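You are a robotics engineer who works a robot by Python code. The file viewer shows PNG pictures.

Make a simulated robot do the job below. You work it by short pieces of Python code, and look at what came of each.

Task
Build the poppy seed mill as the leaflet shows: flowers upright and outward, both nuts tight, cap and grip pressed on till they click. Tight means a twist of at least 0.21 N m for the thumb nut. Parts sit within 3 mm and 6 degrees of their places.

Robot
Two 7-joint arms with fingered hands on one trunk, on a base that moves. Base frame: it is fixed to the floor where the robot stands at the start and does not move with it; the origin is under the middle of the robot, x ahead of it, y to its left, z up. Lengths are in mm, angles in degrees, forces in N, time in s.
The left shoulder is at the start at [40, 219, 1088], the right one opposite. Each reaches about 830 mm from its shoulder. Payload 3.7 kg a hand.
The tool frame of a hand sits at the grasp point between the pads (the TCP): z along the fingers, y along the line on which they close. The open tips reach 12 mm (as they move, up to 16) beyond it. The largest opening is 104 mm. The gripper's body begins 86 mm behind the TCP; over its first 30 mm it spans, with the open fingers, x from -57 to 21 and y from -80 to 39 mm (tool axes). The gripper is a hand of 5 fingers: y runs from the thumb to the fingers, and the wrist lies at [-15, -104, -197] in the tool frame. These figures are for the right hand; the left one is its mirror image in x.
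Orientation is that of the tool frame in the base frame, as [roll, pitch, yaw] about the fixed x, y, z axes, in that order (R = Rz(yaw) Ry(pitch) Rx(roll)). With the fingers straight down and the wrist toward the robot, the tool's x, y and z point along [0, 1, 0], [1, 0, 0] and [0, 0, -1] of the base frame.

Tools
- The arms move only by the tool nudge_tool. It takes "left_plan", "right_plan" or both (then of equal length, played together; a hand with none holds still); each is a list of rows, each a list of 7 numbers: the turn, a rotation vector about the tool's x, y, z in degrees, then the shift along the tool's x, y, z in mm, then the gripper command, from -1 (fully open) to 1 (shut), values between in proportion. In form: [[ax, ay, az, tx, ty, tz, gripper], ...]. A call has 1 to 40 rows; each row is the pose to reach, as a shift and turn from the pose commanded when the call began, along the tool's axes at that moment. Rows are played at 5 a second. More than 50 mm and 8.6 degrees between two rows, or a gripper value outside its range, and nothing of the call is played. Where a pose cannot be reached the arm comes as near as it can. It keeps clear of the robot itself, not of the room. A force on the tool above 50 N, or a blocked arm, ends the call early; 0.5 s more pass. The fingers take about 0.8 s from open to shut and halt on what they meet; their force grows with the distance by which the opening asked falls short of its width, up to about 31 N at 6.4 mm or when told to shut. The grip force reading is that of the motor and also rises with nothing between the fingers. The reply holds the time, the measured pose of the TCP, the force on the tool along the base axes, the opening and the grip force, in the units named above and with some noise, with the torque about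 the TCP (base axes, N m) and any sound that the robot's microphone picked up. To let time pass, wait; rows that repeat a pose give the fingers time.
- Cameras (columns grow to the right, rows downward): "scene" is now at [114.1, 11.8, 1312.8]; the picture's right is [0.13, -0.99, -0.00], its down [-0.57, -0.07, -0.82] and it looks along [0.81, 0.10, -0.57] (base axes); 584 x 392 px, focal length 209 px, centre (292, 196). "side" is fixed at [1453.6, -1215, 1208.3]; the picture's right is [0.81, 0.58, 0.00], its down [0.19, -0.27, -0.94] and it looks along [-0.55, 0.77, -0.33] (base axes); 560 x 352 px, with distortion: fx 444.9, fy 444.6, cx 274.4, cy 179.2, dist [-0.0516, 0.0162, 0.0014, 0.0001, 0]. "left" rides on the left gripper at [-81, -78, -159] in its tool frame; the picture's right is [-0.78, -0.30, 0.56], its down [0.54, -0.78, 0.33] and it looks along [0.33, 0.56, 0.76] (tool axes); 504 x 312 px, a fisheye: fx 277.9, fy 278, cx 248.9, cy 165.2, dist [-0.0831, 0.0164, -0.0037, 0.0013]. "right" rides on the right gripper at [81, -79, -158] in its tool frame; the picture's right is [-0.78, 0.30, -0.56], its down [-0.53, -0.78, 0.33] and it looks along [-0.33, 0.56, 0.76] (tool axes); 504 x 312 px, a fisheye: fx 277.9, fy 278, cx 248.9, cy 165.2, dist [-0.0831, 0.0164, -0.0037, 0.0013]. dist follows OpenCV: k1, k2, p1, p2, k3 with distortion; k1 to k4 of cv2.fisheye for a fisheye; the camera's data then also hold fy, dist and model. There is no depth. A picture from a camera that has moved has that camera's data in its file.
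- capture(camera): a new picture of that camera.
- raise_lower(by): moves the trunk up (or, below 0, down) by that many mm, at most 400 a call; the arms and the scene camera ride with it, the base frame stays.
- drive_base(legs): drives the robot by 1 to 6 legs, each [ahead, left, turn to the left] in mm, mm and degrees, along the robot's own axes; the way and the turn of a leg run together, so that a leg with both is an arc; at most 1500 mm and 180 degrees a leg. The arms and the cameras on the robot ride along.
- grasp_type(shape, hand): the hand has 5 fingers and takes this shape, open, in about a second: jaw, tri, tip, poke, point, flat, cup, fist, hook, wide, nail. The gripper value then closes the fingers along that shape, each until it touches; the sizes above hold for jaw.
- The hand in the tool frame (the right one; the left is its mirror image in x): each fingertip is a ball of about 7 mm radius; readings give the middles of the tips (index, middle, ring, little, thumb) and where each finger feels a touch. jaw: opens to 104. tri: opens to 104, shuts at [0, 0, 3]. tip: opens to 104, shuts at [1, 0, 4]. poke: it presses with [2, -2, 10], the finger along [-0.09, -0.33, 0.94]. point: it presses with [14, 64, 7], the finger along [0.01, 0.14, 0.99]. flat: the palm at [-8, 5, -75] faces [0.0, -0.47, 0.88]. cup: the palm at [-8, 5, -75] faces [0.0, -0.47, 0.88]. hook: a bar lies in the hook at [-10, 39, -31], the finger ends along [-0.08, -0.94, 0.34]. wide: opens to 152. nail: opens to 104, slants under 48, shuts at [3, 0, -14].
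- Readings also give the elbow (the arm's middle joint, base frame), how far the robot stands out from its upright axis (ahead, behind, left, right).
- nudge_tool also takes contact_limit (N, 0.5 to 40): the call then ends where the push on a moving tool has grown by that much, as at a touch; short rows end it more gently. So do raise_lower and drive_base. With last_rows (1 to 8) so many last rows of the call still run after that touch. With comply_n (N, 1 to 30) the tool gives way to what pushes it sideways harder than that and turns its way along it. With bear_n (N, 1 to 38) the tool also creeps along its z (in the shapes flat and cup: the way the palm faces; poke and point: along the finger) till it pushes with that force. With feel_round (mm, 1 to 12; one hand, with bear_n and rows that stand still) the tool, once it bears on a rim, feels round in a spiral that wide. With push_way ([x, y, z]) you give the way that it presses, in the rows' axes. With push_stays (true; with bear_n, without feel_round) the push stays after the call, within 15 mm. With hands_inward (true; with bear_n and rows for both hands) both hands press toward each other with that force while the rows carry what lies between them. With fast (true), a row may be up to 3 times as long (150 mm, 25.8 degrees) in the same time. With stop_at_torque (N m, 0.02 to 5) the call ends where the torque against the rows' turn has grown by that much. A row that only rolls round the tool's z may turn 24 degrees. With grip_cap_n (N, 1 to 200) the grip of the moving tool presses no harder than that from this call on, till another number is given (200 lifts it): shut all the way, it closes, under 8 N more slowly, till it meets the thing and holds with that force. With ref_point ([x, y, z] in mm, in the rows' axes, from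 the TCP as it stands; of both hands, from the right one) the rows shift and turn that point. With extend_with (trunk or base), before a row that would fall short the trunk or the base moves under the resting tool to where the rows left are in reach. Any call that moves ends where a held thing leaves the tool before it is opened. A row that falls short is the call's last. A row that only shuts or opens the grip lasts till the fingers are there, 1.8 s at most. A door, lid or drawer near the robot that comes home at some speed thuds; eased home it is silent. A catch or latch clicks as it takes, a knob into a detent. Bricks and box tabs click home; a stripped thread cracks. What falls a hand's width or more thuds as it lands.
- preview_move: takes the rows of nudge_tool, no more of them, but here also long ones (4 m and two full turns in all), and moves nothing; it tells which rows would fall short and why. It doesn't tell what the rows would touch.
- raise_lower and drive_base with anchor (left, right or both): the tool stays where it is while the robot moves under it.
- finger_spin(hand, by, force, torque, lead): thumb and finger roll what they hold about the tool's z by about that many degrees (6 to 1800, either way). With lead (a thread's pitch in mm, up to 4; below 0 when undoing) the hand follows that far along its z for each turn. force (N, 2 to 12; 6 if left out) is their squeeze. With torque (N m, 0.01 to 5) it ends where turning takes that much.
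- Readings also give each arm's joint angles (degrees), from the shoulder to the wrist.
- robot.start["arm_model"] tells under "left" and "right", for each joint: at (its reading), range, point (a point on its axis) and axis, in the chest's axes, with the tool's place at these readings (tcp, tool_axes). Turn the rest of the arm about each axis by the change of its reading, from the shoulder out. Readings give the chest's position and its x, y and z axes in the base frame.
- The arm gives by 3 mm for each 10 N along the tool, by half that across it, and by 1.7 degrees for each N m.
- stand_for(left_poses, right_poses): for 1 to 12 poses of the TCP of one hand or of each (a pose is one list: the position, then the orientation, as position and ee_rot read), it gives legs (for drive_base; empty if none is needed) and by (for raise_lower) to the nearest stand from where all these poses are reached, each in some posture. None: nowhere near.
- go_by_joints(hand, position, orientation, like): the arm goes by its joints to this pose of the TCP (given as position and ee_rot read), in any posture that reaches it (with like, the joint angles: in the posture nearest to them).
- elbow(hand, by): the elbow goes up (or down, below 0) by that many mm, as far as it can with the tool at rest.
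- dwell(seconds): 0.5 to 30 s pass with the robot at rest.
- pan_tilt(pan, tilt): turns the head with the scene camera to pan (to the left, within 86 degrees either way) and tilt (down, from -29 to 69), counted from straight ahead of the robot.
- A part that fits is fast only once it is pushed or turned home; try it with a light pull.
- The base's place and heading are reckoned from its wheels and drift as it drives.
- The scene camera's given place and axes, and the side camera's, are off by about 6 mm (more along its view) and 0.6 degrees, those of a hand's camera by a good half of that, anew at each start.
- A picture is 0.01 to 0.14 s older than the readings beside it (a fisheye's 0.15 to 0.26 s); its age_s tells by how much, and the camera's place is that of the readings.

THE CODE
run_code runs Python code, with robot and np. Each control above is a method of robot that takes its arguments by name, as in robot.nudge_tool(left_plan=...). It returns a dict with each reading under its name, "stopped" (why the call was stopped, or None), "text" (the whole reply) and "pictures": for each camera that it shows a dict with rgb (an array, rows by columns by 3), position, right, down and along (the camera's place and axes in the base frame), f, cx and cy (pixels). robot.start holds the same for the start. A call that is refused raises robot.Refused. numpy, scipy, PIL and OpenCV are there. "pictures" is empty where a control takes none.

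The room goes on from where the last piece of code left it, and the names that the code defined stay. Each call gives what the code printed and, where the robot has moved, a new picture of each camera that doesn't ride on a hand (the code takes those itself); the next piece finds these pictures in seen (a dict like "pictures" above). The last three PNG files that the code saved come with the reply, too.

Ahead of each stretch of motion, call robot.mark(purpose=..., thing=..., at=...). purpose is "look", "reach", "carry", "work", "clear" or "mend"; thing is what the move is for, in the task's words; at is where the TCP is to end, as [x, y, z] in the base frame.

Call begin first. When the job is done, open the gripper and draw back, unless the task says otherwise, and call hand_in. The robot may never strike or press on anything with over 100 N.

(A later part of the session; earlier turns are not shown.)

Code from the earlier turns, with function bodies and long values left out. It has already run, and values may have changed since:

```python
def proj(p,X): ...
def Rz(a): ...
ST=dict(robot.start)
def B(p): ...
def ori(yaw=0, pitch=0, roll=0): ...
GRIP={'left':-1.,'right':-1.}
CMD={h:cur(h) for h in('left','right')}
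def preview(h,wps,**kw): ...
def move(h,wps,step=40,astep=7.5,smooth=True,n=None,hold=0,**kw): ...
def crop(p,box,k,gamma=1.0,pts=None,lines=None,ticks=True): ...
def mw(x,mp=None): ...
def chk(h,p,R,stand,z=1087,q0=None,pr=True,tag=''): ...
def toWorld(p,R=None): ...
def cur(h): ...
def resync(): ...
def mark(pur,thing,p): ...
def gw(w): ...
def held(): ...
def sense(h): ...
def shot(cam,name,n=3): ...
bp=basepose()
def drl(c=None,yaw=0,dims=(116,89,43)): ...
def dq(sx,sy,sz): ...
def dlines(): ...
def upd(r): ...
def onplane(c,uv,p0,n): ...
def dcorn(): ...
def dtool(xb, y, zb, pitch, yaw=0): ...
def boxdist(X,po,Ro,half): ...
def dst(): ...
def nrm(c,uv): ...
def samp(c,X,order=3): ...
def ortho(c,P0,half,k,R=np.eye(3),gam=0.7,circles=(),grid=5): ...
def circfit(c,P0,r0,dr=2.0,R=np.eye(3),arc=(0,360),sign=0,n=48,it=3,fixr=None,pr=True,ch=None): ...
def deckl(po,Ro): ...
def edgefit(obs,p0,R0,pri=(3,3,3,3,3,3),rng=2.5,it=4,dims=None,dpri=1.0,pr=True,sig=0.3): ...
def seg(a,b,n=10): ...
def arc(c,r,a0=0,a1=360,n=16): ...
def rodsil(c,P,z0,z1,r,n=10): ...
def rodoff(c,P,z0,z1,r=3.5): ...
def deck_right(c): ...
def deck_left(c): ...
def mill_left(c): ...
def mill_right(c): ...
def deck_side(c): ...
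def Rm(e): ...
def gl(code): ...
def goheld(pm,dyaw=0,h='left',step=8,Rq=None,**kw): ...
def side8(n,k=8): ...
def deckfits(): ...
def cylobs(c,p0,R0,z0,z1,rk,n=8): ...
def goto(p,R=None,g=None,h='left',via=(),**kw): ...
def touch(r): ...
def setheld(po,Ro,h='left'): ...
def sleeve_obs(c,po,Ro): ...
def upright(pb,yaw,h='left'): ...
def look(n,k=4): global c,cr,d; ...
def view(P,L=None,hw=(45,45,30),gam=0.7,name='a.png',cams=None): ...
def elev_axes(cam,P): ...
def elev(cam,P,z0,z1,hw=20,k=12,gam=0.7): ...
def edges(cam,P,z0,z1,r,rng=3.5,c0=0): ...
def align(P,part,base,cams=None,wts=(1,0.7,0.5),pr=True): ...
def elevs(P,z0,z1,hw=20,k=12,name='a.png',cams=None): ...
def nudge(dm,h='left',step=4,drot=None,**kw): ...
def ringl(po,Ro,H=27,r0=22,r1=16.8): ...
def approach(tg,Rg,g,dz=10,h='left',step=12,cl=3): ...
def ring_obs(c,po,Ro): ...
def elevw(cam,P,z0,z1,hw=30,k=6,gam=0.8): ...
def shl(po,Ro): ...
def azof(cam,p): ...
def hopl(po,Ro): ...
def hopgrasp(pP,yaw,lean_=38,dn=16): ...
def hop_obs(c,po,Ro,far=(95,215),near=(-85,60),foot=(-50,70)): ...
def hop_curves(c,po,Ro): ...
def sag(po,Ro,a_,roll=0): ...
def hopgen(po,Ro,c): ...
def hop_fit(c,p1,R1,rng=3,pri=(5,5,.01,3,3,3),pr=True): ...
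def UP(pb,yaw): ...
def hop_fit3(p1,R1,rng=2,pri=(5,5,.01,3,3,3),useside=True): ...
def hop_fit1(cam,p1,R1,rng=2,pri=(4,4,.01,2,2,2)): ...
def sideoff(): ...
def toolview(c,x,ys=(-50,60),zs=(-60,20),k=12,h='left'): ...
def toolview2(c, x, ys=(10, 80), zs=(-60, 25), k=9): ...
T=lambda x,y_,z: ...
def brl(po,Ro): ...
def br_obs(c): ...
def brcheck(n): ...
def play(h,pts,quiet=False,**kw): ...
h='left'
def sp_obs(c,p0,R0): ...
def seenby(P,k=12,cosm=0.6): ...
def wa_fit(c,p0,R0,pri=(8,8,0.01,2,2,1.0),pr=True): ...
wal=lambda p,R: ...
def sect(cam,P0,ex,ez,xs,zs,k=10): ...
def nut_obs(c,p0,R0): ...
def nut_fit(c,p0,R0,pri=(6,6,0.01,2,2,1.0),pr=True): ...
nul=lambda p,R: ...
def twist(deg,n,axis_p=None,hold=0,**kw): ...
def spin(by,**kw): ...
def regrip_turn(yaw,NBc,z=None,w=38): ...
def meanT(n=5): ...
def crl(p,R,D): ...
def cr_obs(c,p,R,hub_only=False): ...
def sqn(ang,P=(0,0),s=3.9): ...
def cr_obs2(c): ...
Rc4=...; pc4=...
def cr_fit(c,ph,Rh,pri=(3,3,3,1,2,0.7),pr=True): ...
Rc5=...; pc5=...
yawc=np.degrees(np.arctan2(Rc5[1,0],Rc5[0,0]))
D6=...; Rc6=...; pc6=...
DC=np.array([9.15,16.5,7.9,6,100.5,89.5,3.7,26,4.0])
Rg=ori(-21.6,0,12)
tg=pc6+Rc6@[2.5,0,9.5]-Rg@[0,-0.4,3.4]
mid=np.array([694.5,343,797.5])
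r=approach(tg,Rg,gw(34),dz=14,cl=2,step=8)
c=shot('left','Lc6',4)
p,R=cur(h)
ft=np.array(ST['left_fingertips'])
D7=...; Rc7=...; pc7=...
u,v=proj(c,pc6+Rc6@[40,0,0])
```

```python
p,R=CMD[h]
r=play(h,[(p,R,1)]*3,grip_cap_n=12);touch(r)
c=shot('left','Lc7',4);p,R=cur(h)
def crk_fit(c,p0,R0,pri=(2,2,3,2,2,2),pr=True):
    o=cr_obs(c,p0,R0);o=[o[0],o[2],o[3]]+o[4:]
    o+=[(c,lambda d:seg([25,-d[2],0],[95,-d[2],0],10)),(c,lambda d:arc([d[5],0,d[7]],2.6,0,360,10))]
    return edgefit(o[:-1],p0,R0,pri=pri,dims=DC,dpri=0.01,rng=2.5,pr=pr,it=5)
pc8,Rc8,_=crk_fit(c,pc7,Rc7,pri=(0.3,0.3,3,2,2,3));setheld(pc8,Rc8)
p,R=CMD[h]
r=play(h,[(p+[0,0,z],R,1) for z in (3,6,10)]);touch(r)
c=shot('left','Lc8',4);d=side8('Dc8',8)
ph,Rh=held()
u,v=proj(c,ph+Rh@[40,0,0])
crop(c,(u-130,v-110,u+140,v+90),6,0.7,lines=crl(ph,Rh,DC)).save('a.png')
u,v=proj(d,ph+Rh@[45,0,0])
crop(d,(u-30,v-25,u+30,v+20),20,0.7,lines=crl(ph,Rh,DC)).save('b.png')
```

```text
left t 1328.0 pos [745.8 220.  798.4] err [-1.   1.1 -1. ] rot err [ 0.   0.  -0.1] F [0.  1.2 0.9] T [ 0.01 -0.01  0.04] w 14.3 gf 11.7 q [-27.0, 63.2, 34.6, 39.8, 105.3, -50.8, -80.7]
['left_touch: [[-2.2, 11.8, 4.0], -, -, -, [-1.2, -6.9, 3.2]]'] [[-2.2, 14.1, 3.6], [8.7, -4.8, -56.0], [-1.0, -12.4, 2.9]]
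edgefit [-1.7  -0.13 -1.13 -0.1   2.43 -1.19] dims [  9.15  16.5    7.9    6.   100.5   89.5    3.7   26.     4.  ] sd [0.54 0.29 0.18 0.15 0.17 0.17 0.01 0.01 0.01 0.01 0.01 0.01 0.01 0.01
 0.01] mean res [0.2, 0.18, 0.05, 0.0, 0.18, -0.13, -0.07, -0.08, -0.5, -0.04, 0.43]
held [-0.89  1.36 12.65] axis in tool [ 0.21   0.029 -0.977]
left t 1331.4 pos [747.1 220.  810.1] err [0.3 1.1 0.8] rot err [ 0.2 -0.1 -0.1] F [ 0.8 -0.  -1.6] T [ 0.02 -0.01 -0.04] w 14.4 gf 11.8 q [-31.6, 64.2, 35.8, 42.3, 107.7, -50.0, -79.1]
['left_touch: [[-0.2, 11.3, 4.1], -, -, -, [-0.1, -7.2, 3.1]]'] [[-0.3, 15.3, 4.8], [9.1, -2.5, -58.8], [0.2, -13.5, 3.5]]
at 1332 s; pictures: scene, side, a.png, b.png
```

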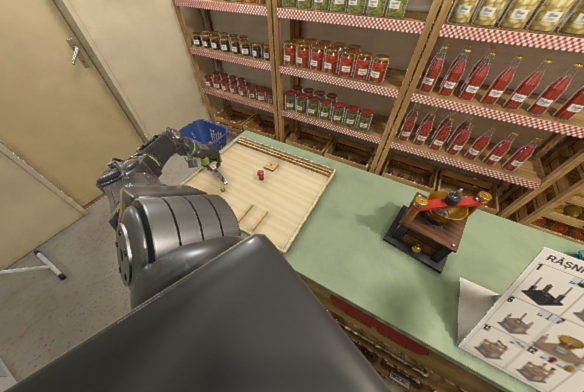

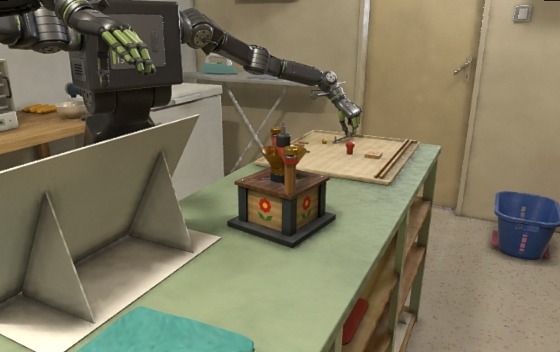

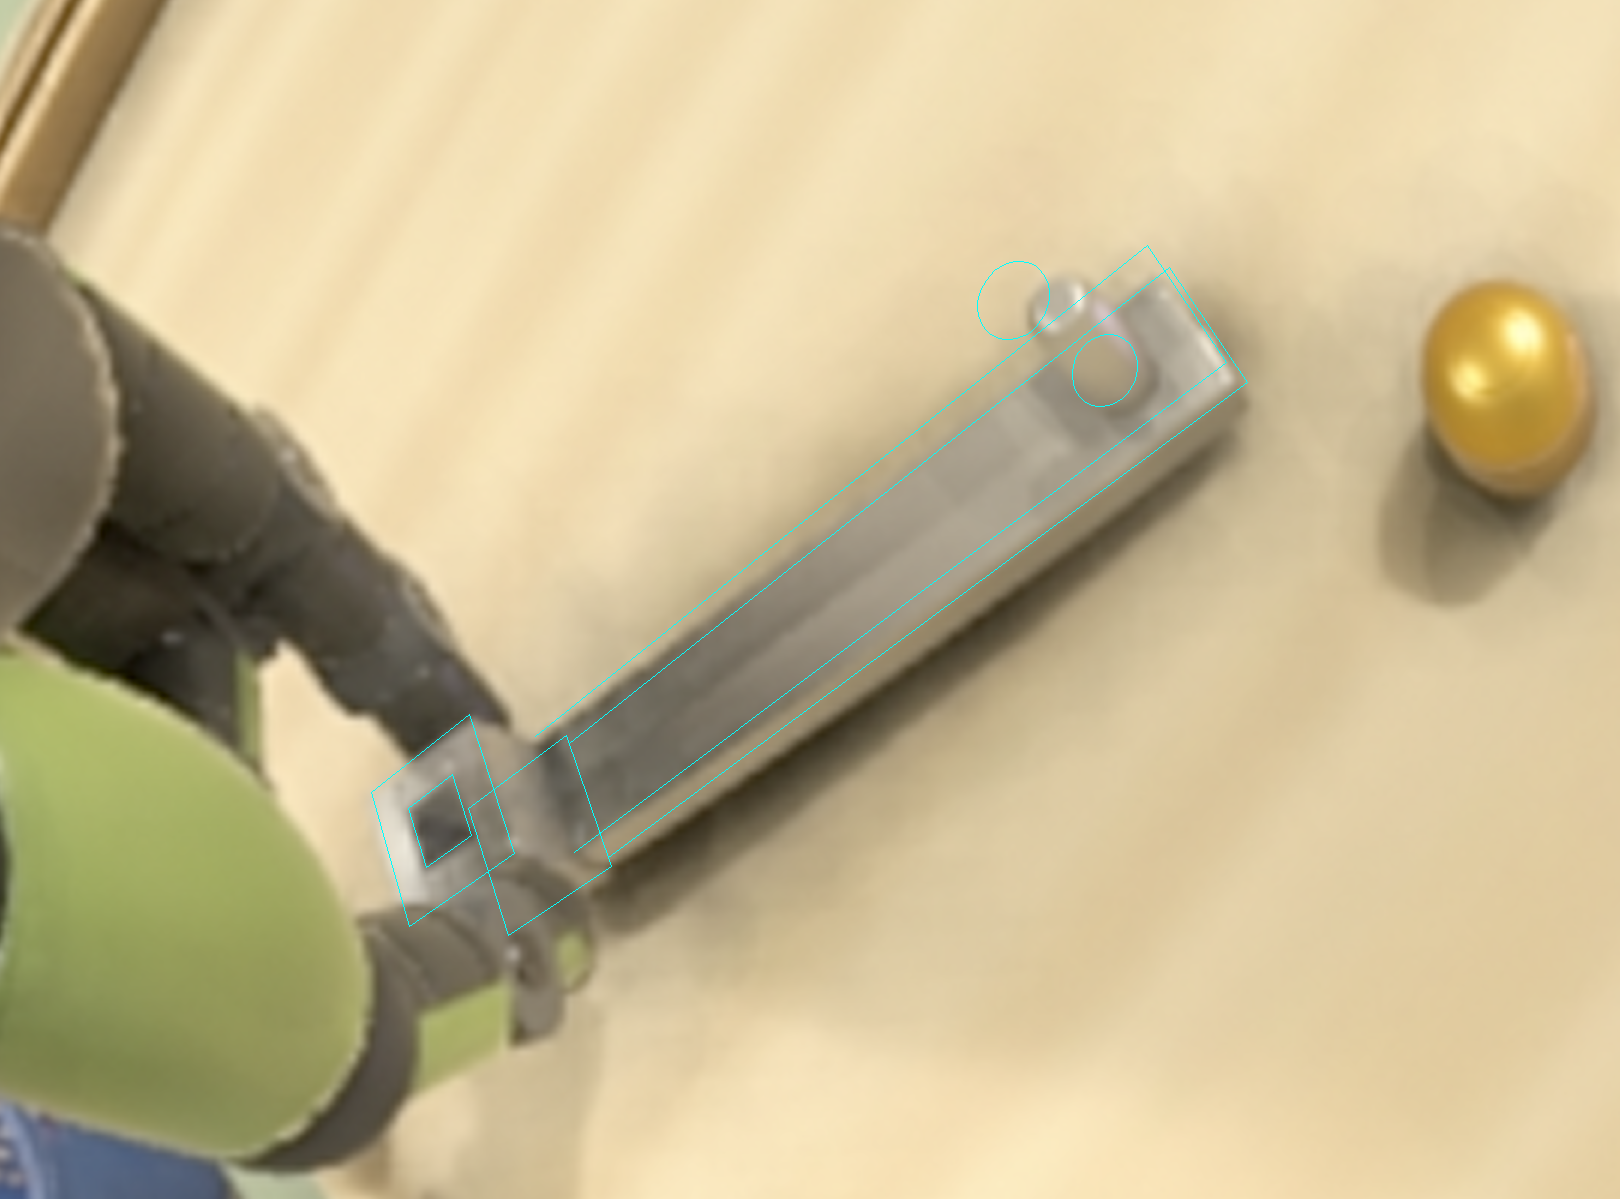

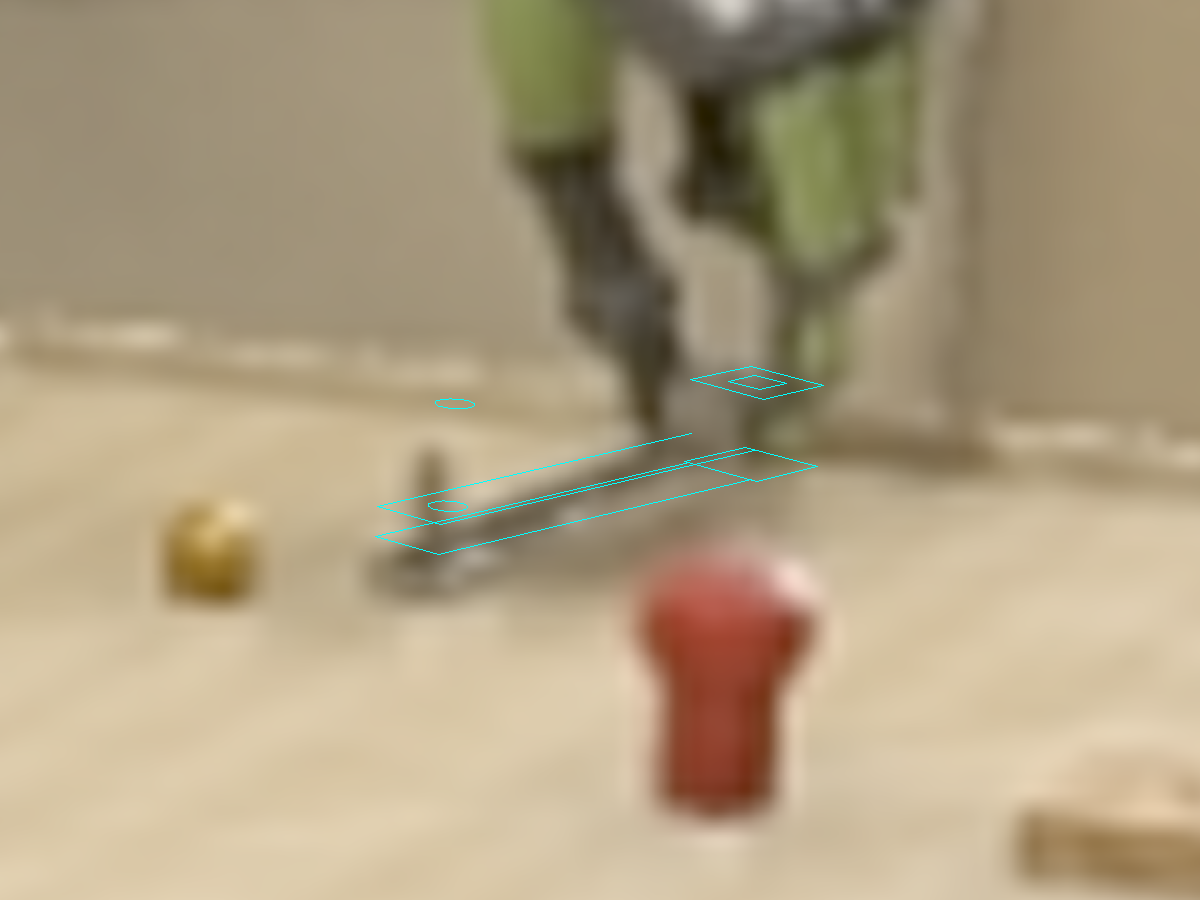

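```python
for yaw in (-85,-95.6,-100.6):
    for z in (205,250):
        chk(h,mw([0,0,z]),ori(yaw,5),bp,z=1205,q0=np.array([75,20,-60,60,90,-65,-40.]),tag=f'mill {yaw}')
for P,yaw in (([750,130,803],-35),([760,110,803],-45),([745,150,803],-30)):
    chk(h,np.array(P,float),ori(yaw,5),bp,z=1205,q0=np.array(ST['left_joint angles']),tag=f'{yaw}')
    chk(h,np.array(P,float),ori(yaw+90,0,12),bp,z=1205,q0=np.array(ST['left_joint angles']),tag=f'{yaw+90}')
p,R=CMD[h]
HBN=np.array([755,125.,p[2]])
wps=[(p+[2,-25,-2],ori(5,0,10),1),(HBN+[0,25,-3],ori(35,0,8),1),(HBN+[0,0,-4],ori(52,0,8),1),(HBN+[0,0,-11],ori(52,0,8),1),(HBN+[0,0,12],ori(52,0,8),1),(HBN+[0,0,14],ori(10,0,4),1),(HBN+[0,0,14],ori(-38,5),1),(HBN+[0,0,-8],ori(-38,5),1)]
preview(h,wps,step=30,astep=8)
```

```text
mill -85   left err 0 margin 49 [ 73  26 -61  66  87 -65 -30] elbow [ 669. -241. 1132.]
mill -85   left err 0 margin 46 [ 79  26 -62  66  90 -69 -28] elbow [ 674. -242. 1157.]
mill -95.6 left err 0 margin 44 [ 75  22 -60  58  94 -71 -46] elbow [ 670. -260. 1136.]
mill -95.6 left err 0 margin 41 [ 80  22 -61  57  96 -74 -43] elbow [ 674. -261. 1163.]
mill -100.6 left err 0 margin 41 [ 76  20 -60  53  97 -74 -53] elbow [ 670. -271. 1142.]
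mill -100.6 left err 0 margin 38 [ 81  21 -62  52  99 -77 -50] elbow [ 674. -272. 1168.]
-35        left err 0 margin 40 [-15  57  42  42  94 -72 -83] elbow [ 443.   22. 1047.]
55         left err 0 margin 41 [-24  58  23  81  23 -74  63] elbow [ 422.   28. 1049.]
-45        left err 0 margin 33 [ -7  61  31  35  98 -77 -92] elbow [ 470.   19. 1059.]
45         left err 0 margin 43 [-23  54  25  85  21 -70  53] elbow [ 414.   22. 1035.]
-30        left err 0 margin 38 [-16  57  45  40  93 -71 -82] elbow [ 441.   23. 1049.]
60         left err 0 margin 41 [-24  60  22  77  24 -74  66] elbow [ 428.   31. 1057.]
23 rows: every row is in reach
left fingertips at the last pose, as now bent (base frame): [[733.0, 243.0, 799.0], [717.0, 262.0, 861.0], [722.0, 277.0, 866.0], [727.0, 288.0, 873.0], [708.0, 256.0, 798.0]]
at 1334 s; pictures: scene, side
```

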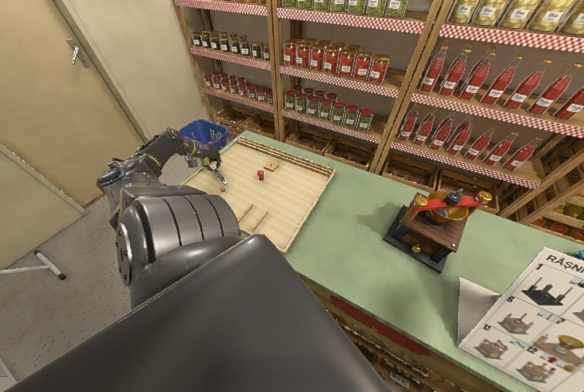

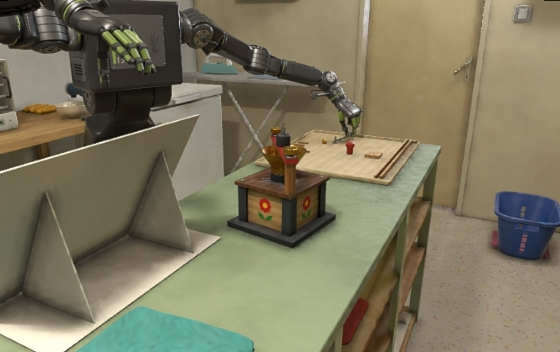

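```python
mark('mend','crank',HBN-[0,0,10])
r=move(h,wps[:3],step=22,astep=7);touch(r)
p,R=CMD[h]
r=move(h,[(p+[0,0,-9],R,1)],step=3,contact_limit=2.5)
c=shot('left','Lc9',4);p,R=cur(h)
ph,Rh=held();yawc=np.degrees(np.arctan2(Rh[1,0],Rh[0,0]));ph[2]=786
pc9,Rc9,_=crk_fit(c,ph,Rz(yawc),pri=(0.3,0.3,4,3,3,2));yawc=np.degrees(np.arctan2(Rc9[1,0],Rc9[0,0]));print(pc9,yawc)
u,v=proj(c,ph+Rh@[40,0,0])
crop(c,(u-130,v-110,u+140,v+90),6,0.7,lines=crl(pc9,Rc9,DC)).save('a.png')
```

```text
left t 1337.2 pos [754.5 124.3 806.4] err [-0.5 -0.7  1. ] rot err [ 0.3 -0.2 -0.1] F [-0.2 -0.1 -1.5] T [ 0.01 -0.   -0.02] w 13.5 gf 12.0 q [-29.6, 58.5, 26.4, 84.2, 26.0, -68.6, 63.8]
['left_touch: [[-1.2, 9.9, 4.3], -, -, -, [-0.6, -7.4, 2.7]]'] [[-0.7, 14.2, 4.2], [9.1, -2.5, -58.8], [-0.3, -12.8, 2.4]]
left t 1338.6 pos [756.  124.9 799.5] err [ 1.  -0.1  0. ] rot err [ 0.3 -0.1 -0.2] F [0.  0.  0.1] T [ 0.02 -0.    0.03] w 13.6 gf 11.8 q [-29.5, 59.0, 25.0, 83.2, 26.2, -67.3, 64.6]
  | stopped in row 3 (left hand): the force on the tool changed by as much as was asked; the commanded pose now lies on the row's line, as far along as the tool got
edgefit [-0.82 -0.37  0.68 -1.17 -0.41  0.67] dims [  9.15  16.5    7.9    6.   100.5   89.5    3.7   26.     4.  ] sd [0.54 0.42 0.24 0.12 0.19 0.2  0.01 0.01 0.01 0.01 0.01 0.01 0.01 0.01
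 0.01] mean res [0.02, -0.42, 0.04, 0.07, 0.1, 0.37, -0.06, 0.15, -0.51, 0.09, 0.24]
[754.97920065 127.05175887 786.67208978] -38.75202574903332
at 1339 s; pictures: scene, side, a.png
```

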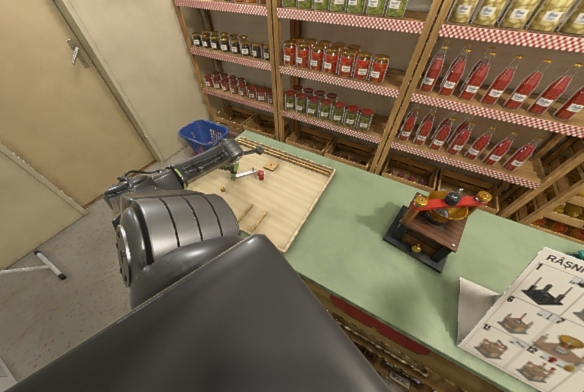

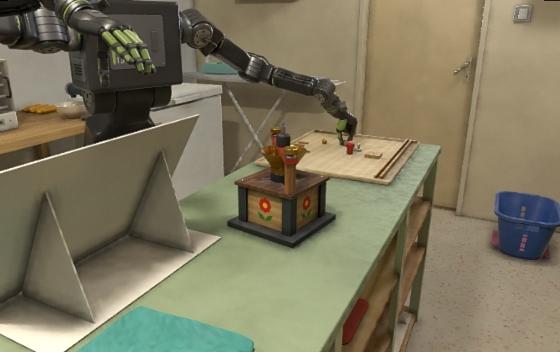

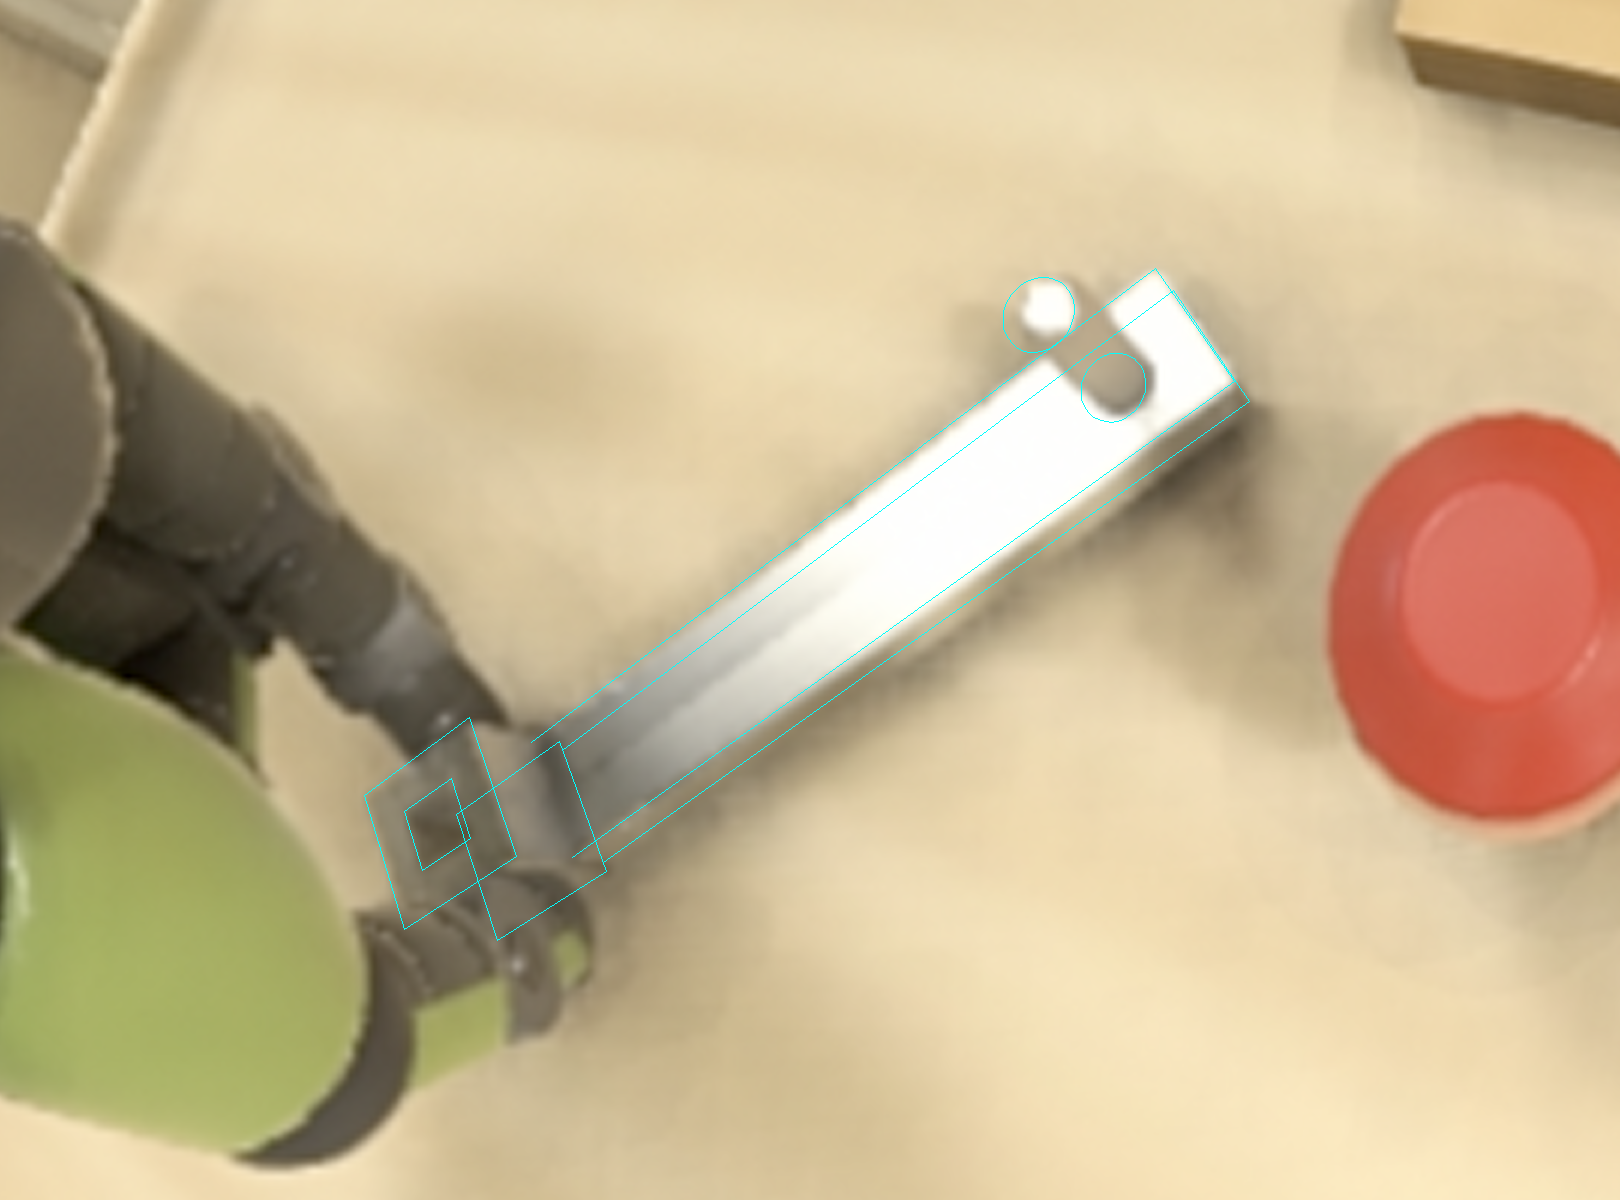

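```python
p,R=CMD[h];Rg=ori(yawc,8)
tg=pc9+[0,0,13.0]-Rg@[-0.4,0.3,3.6];tg[2]=802.8;print(tg)
mark('reach','crank',tg)
r=play(h,[(p,R,gw(38))]*2,quiet=True)
off=CMD[h][0]-cur(h)[0]
r=move(h,[(p+[0,0,10],R,gw(38)),(tg+off+[0,0,9],ori(yawc+45,4,4),gw(38)),(tg+off+[0,0,9],Rg,gw(36))],step=10,astep=8)
c=shot('left','Lc10',4);p,R=cur(h);ft=np.array(ST['left_fingertips'])
def crk_fit2(c,p0,R0,pri=(2,2,3,2,2,2),pr=True,hub=True):
    o=cr_obs(c,p0,R0)[:8] if hub else []
    o+=[(c,lambda d:seg([42,d[2],d[3]],[78,d[2],d[3]],10)),(c,lambda d:seg([30,-d[2],d[3]],[95,-d[2],d[3]],14)),(c,lambda d:seg([d[4],-d[2]+2,d[3]],[d[4],d[2]-2,d[3]],6))]
    return edgefit(o,p0,R0,pri=pri,dims=DC,dpri=0.01,rng=2.5,pr=pr,it=5)
u,v=proj(c,pc9+Rc9@[40,0,0])
crop(c,(u-100,v-110,u+100,v+110),6,0.7,lines=crl(pc9,Rc9,DC),pts=[p+R@ft[0],p+R@ft[4]]).save('a.png')
```

```text
[754.60717013 127.86327758 802.8       ]
left t 1343.9 pos [751.9 128.3 812.8] err [-1.7  0.3  0.7] rot err [ 0.2  0.  -0.1] F [-0.6 -0.1  0.5] T [0.02 0.03 0.  ] w 37.4 gf 0.1 q [-17.6, 61.5, 34.6, 38.6, 108.1, -71.8, -89.8]
at 1344 s; pictures: scene, side, a.png
```

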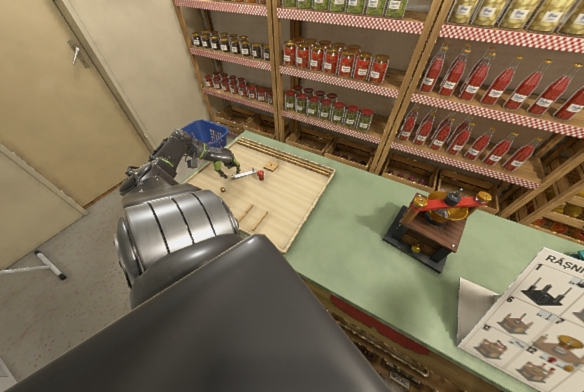

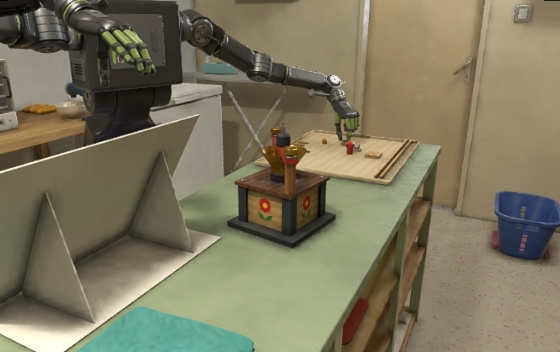

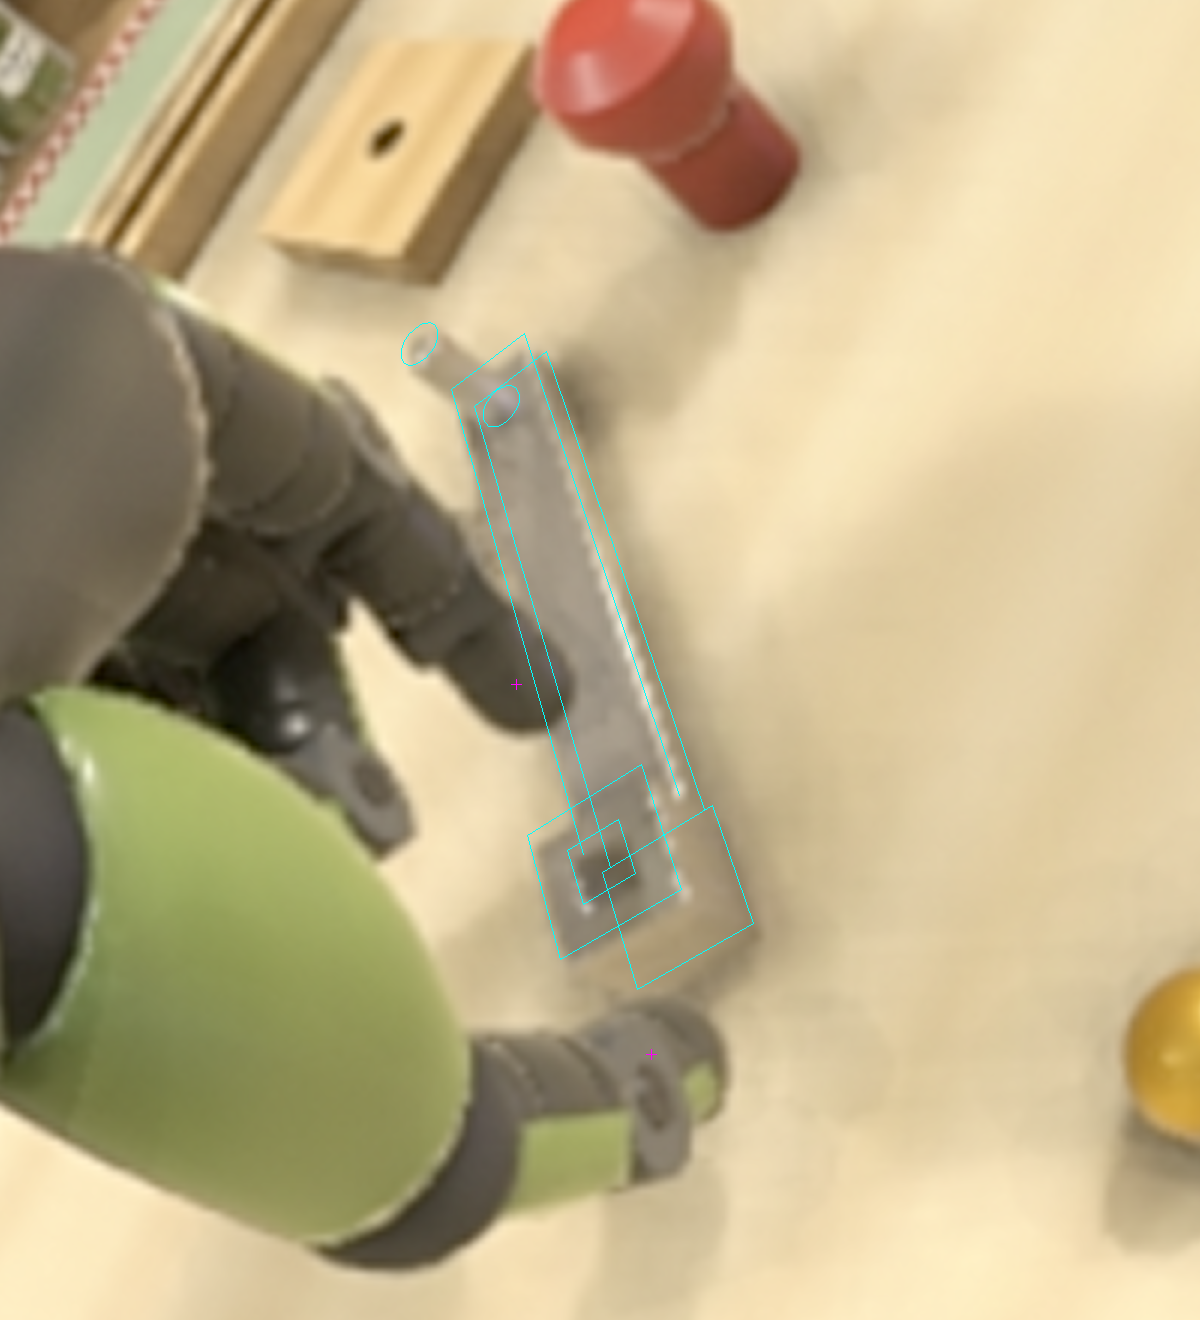

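```python
pc10,Rc10,_=crk_fit2(c,pc9,Rz(yawc),pri=(0.2,0.2,3,3,3,1));yawc=np.degrees(np.arctan2(Rc10[1,0],Rc10[0,0]));print(pc10,yawc)
Rg=ori(yawc,8);tg=pc10-Rg@[-0.4,0.3,3.6];tg[2]=798.5
r=goto(tg,Rg,gw(28),step=3,contact_limit=1.5);touch(r)
c=shot('left','Lc11',4);p,R=cur(h);ft=np.array(ST['left_fingertips'])
pc11,Rc11,_=crk_fit2(c,pc10,Rc10,pri=(0.2,0.2,3,3,3,1));print(pc11,[(Rc11.T@(p+R@ft[i]-pc11)).round(1) for i in (0,4)])
u,v=proj(c,pc9+Rc9@[30,0,0])
crop(c,(u-100,v-110,u+100,v+110),6,0.7,lines=crl(pc11,Rc11,DC),pts=[p+R@ft[0],p+R@ft[4]]).save('a.png')
```

```text
edgefit [-0.02 -0.12  1.42 -0.84  0.56 -1.26] dims [  9.15  16.5    7.9    6.   100.5   89.5    3.7   26.     4.  ] sd [0.2  0.2  0.18 0.58 0.47 0.83 0.01 0.01 0.01 0.01 0.01 0.01 0.01 0.01
 0.01] mean res [0.06, -0.61, 0.29, 0.15, 0.46, 0.27, -0.43, -0.15, -0.17, 0.06, 0.15]
[754.67391276 128.01614741 785.40926336] -37.32836950736624
left t 1348.0 pos [755.  129.1 803.1] err [0.1 0.8 0. ] rot err [ 0.2  0.1 -0.3] F [-0.3 -0.   0. ] T [-0.02  0.02 -0.02] w 30.4 gf 0.1 q [-14.4, 61.2, 32.6, 35.7, 107.4, -71.5, -90.9]
  | stopped in row 5 (left hand): the force on the tool changed by as much as was asked; the commanded pose now lies on the row's line, as far along as the tool got
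[] [[-0.9, 21.1, 4.1], [8.6, -3.6, -46.8], [0.3, -22.0, 3.0]]
edgefit [-0.23 -0.09 -0.45  2.38  1.5  -1.34] dims [  9.15  16.5    7.9    6.   100.5   89.5    3.7   26.     4.  ] sd [0.35 0.2  0.18 0.64 0.52 0.92 0.01 0.01 0.01 0.01 0.01 0.01 0.01 0.01
 0.01] mean res [0.33, -0.26, 0.2, -0.09, -0.3, 0.53, 0.73, -0.51, 0.25, -0.08, 0.03]
[757.47999613 127.75880343 784.06918365] [array([18.7, -1.5, 17.7]), array([-24.2,  -0.3,  13. ])]
at 1348 s; pictures: scene, side, a.png
```

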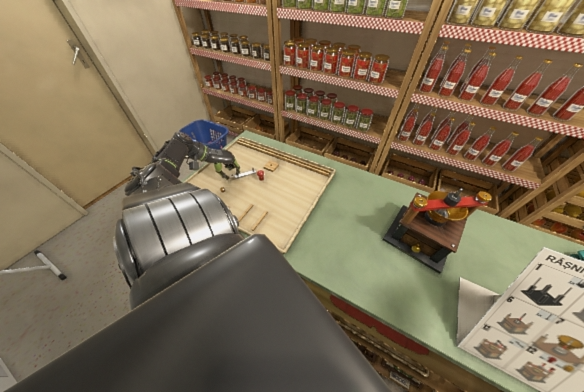

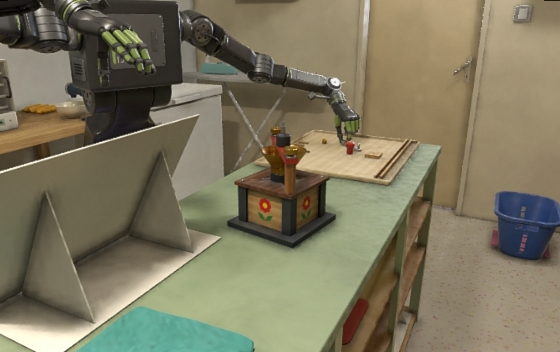

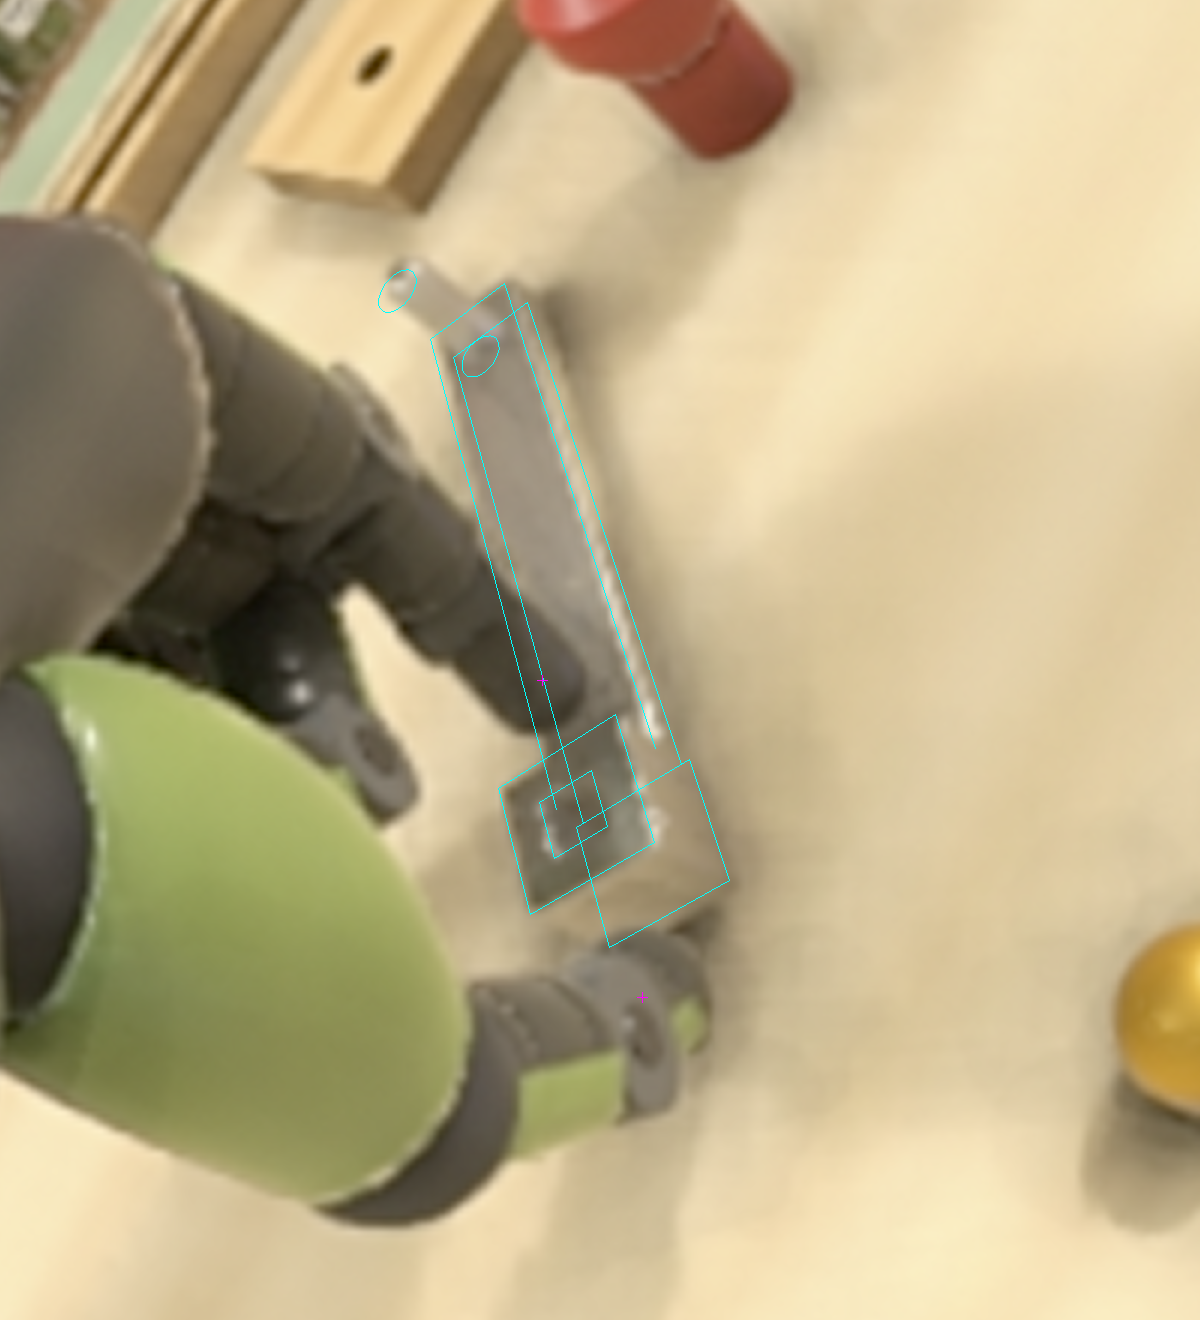

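```python
p,R=CMD[h]
r=play(h,[(p+[0,0,-0.5],R,1)]*4,grip_cap_n=13);touch(r)
c=shot('left','Lc12',4);p,R=cur(h)
pc11[2]=787;pc12,Rc12,_=crk_fit2(c,pc10+[0,0,1.5],Rc10,pri=(0.5,0.5,3,3,3,0.3));setheld(pc12,Rc12)
mark('carry','crank',mw([0,0,208]))
p,R=CMD[h]
r=play(h,[(p+[0,0,z],R,1) for z in (3,6,10,14)]);touch(r)
c=shot('left','Lc13',4);d=side8('Dc13',8)
ph,Rh=held()
u,v=proj(c,ph+Rh@[30,0,0])
crop(c,(u-100,v-110,u+100,v+110),6,0.7,lines=crl(ph,Rh,DC)).save('a.png')
u,v=proj(d,ph+Rh@[45,0,0])
crop(d,(u-30,v-25,u+30,v+20),20,0.7,lines=crl(ph,Rh,DC)).save('b.png')
```

```text
left t 1352.3 pos [754.9 129.6 804.2] err [-0.   1.4  1.6] rot err [ 0.2  0.1 -0.3] F [ 0.3 -0.2  2. ] T [-0.06 -0.03  0.08] w 13.3 gf 13.1 q [-14.5, 61.1, 32.8, 35.8, 107.5, -71.5, -90.9]
['left_touch: [[-1.5, 10.2, 5.5], -, -, -, [0.3, -9.7, 3.3]]'] [[-2.1, 13.2, 4.4], [8.0, -3.2, -53.6], [-0.1, -15.0, 2.0]]
edgefit [-4.33 -0.01  0.11 -0.64 -0.56 -0.24] dims [  9.15  16.5    7.9    6.   100.5   89.5    3.7   26.     4.  ] sd [0.75 0.22 0.19 0.34 0.33 0.42 0.01 0.01 0.01 0.01 0.01 0.01 0.01 0.01
 0.01] mean res [-0.08, -0.54, -0.33, 0.14, 0.49, 0.75, 0.36, 0.46, 0.13, -0.02, 0.04]
held [-1.99 -2.27 17.36] axis in tool [ 0.075  0.136 -0.988]
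left t 1354.0 pos [753.  128.7 815.3] err [-1.9  0.5 -1.2] rot err [ 0.3  0.3 -0.3] F [-0.4 -0.2 -0.8] T [ 0.02  0.03 -0.01] w 13.3 gf 13.3 q [-18.1, 61.5, 35.3, 39.4, 107.6, -71.4, -88.3]
['left_touch: [[-2.3, 8.8, 3.2], -, -, -, [-0.7, -10.0, 2.7]]'] [[-2.1, 13.2, 4.4], [8.0, -3.2, -57.8], [-0.1, -15.0, 2.0]]
at 1355 s; pictures: scene, side, a.png, b.png
```

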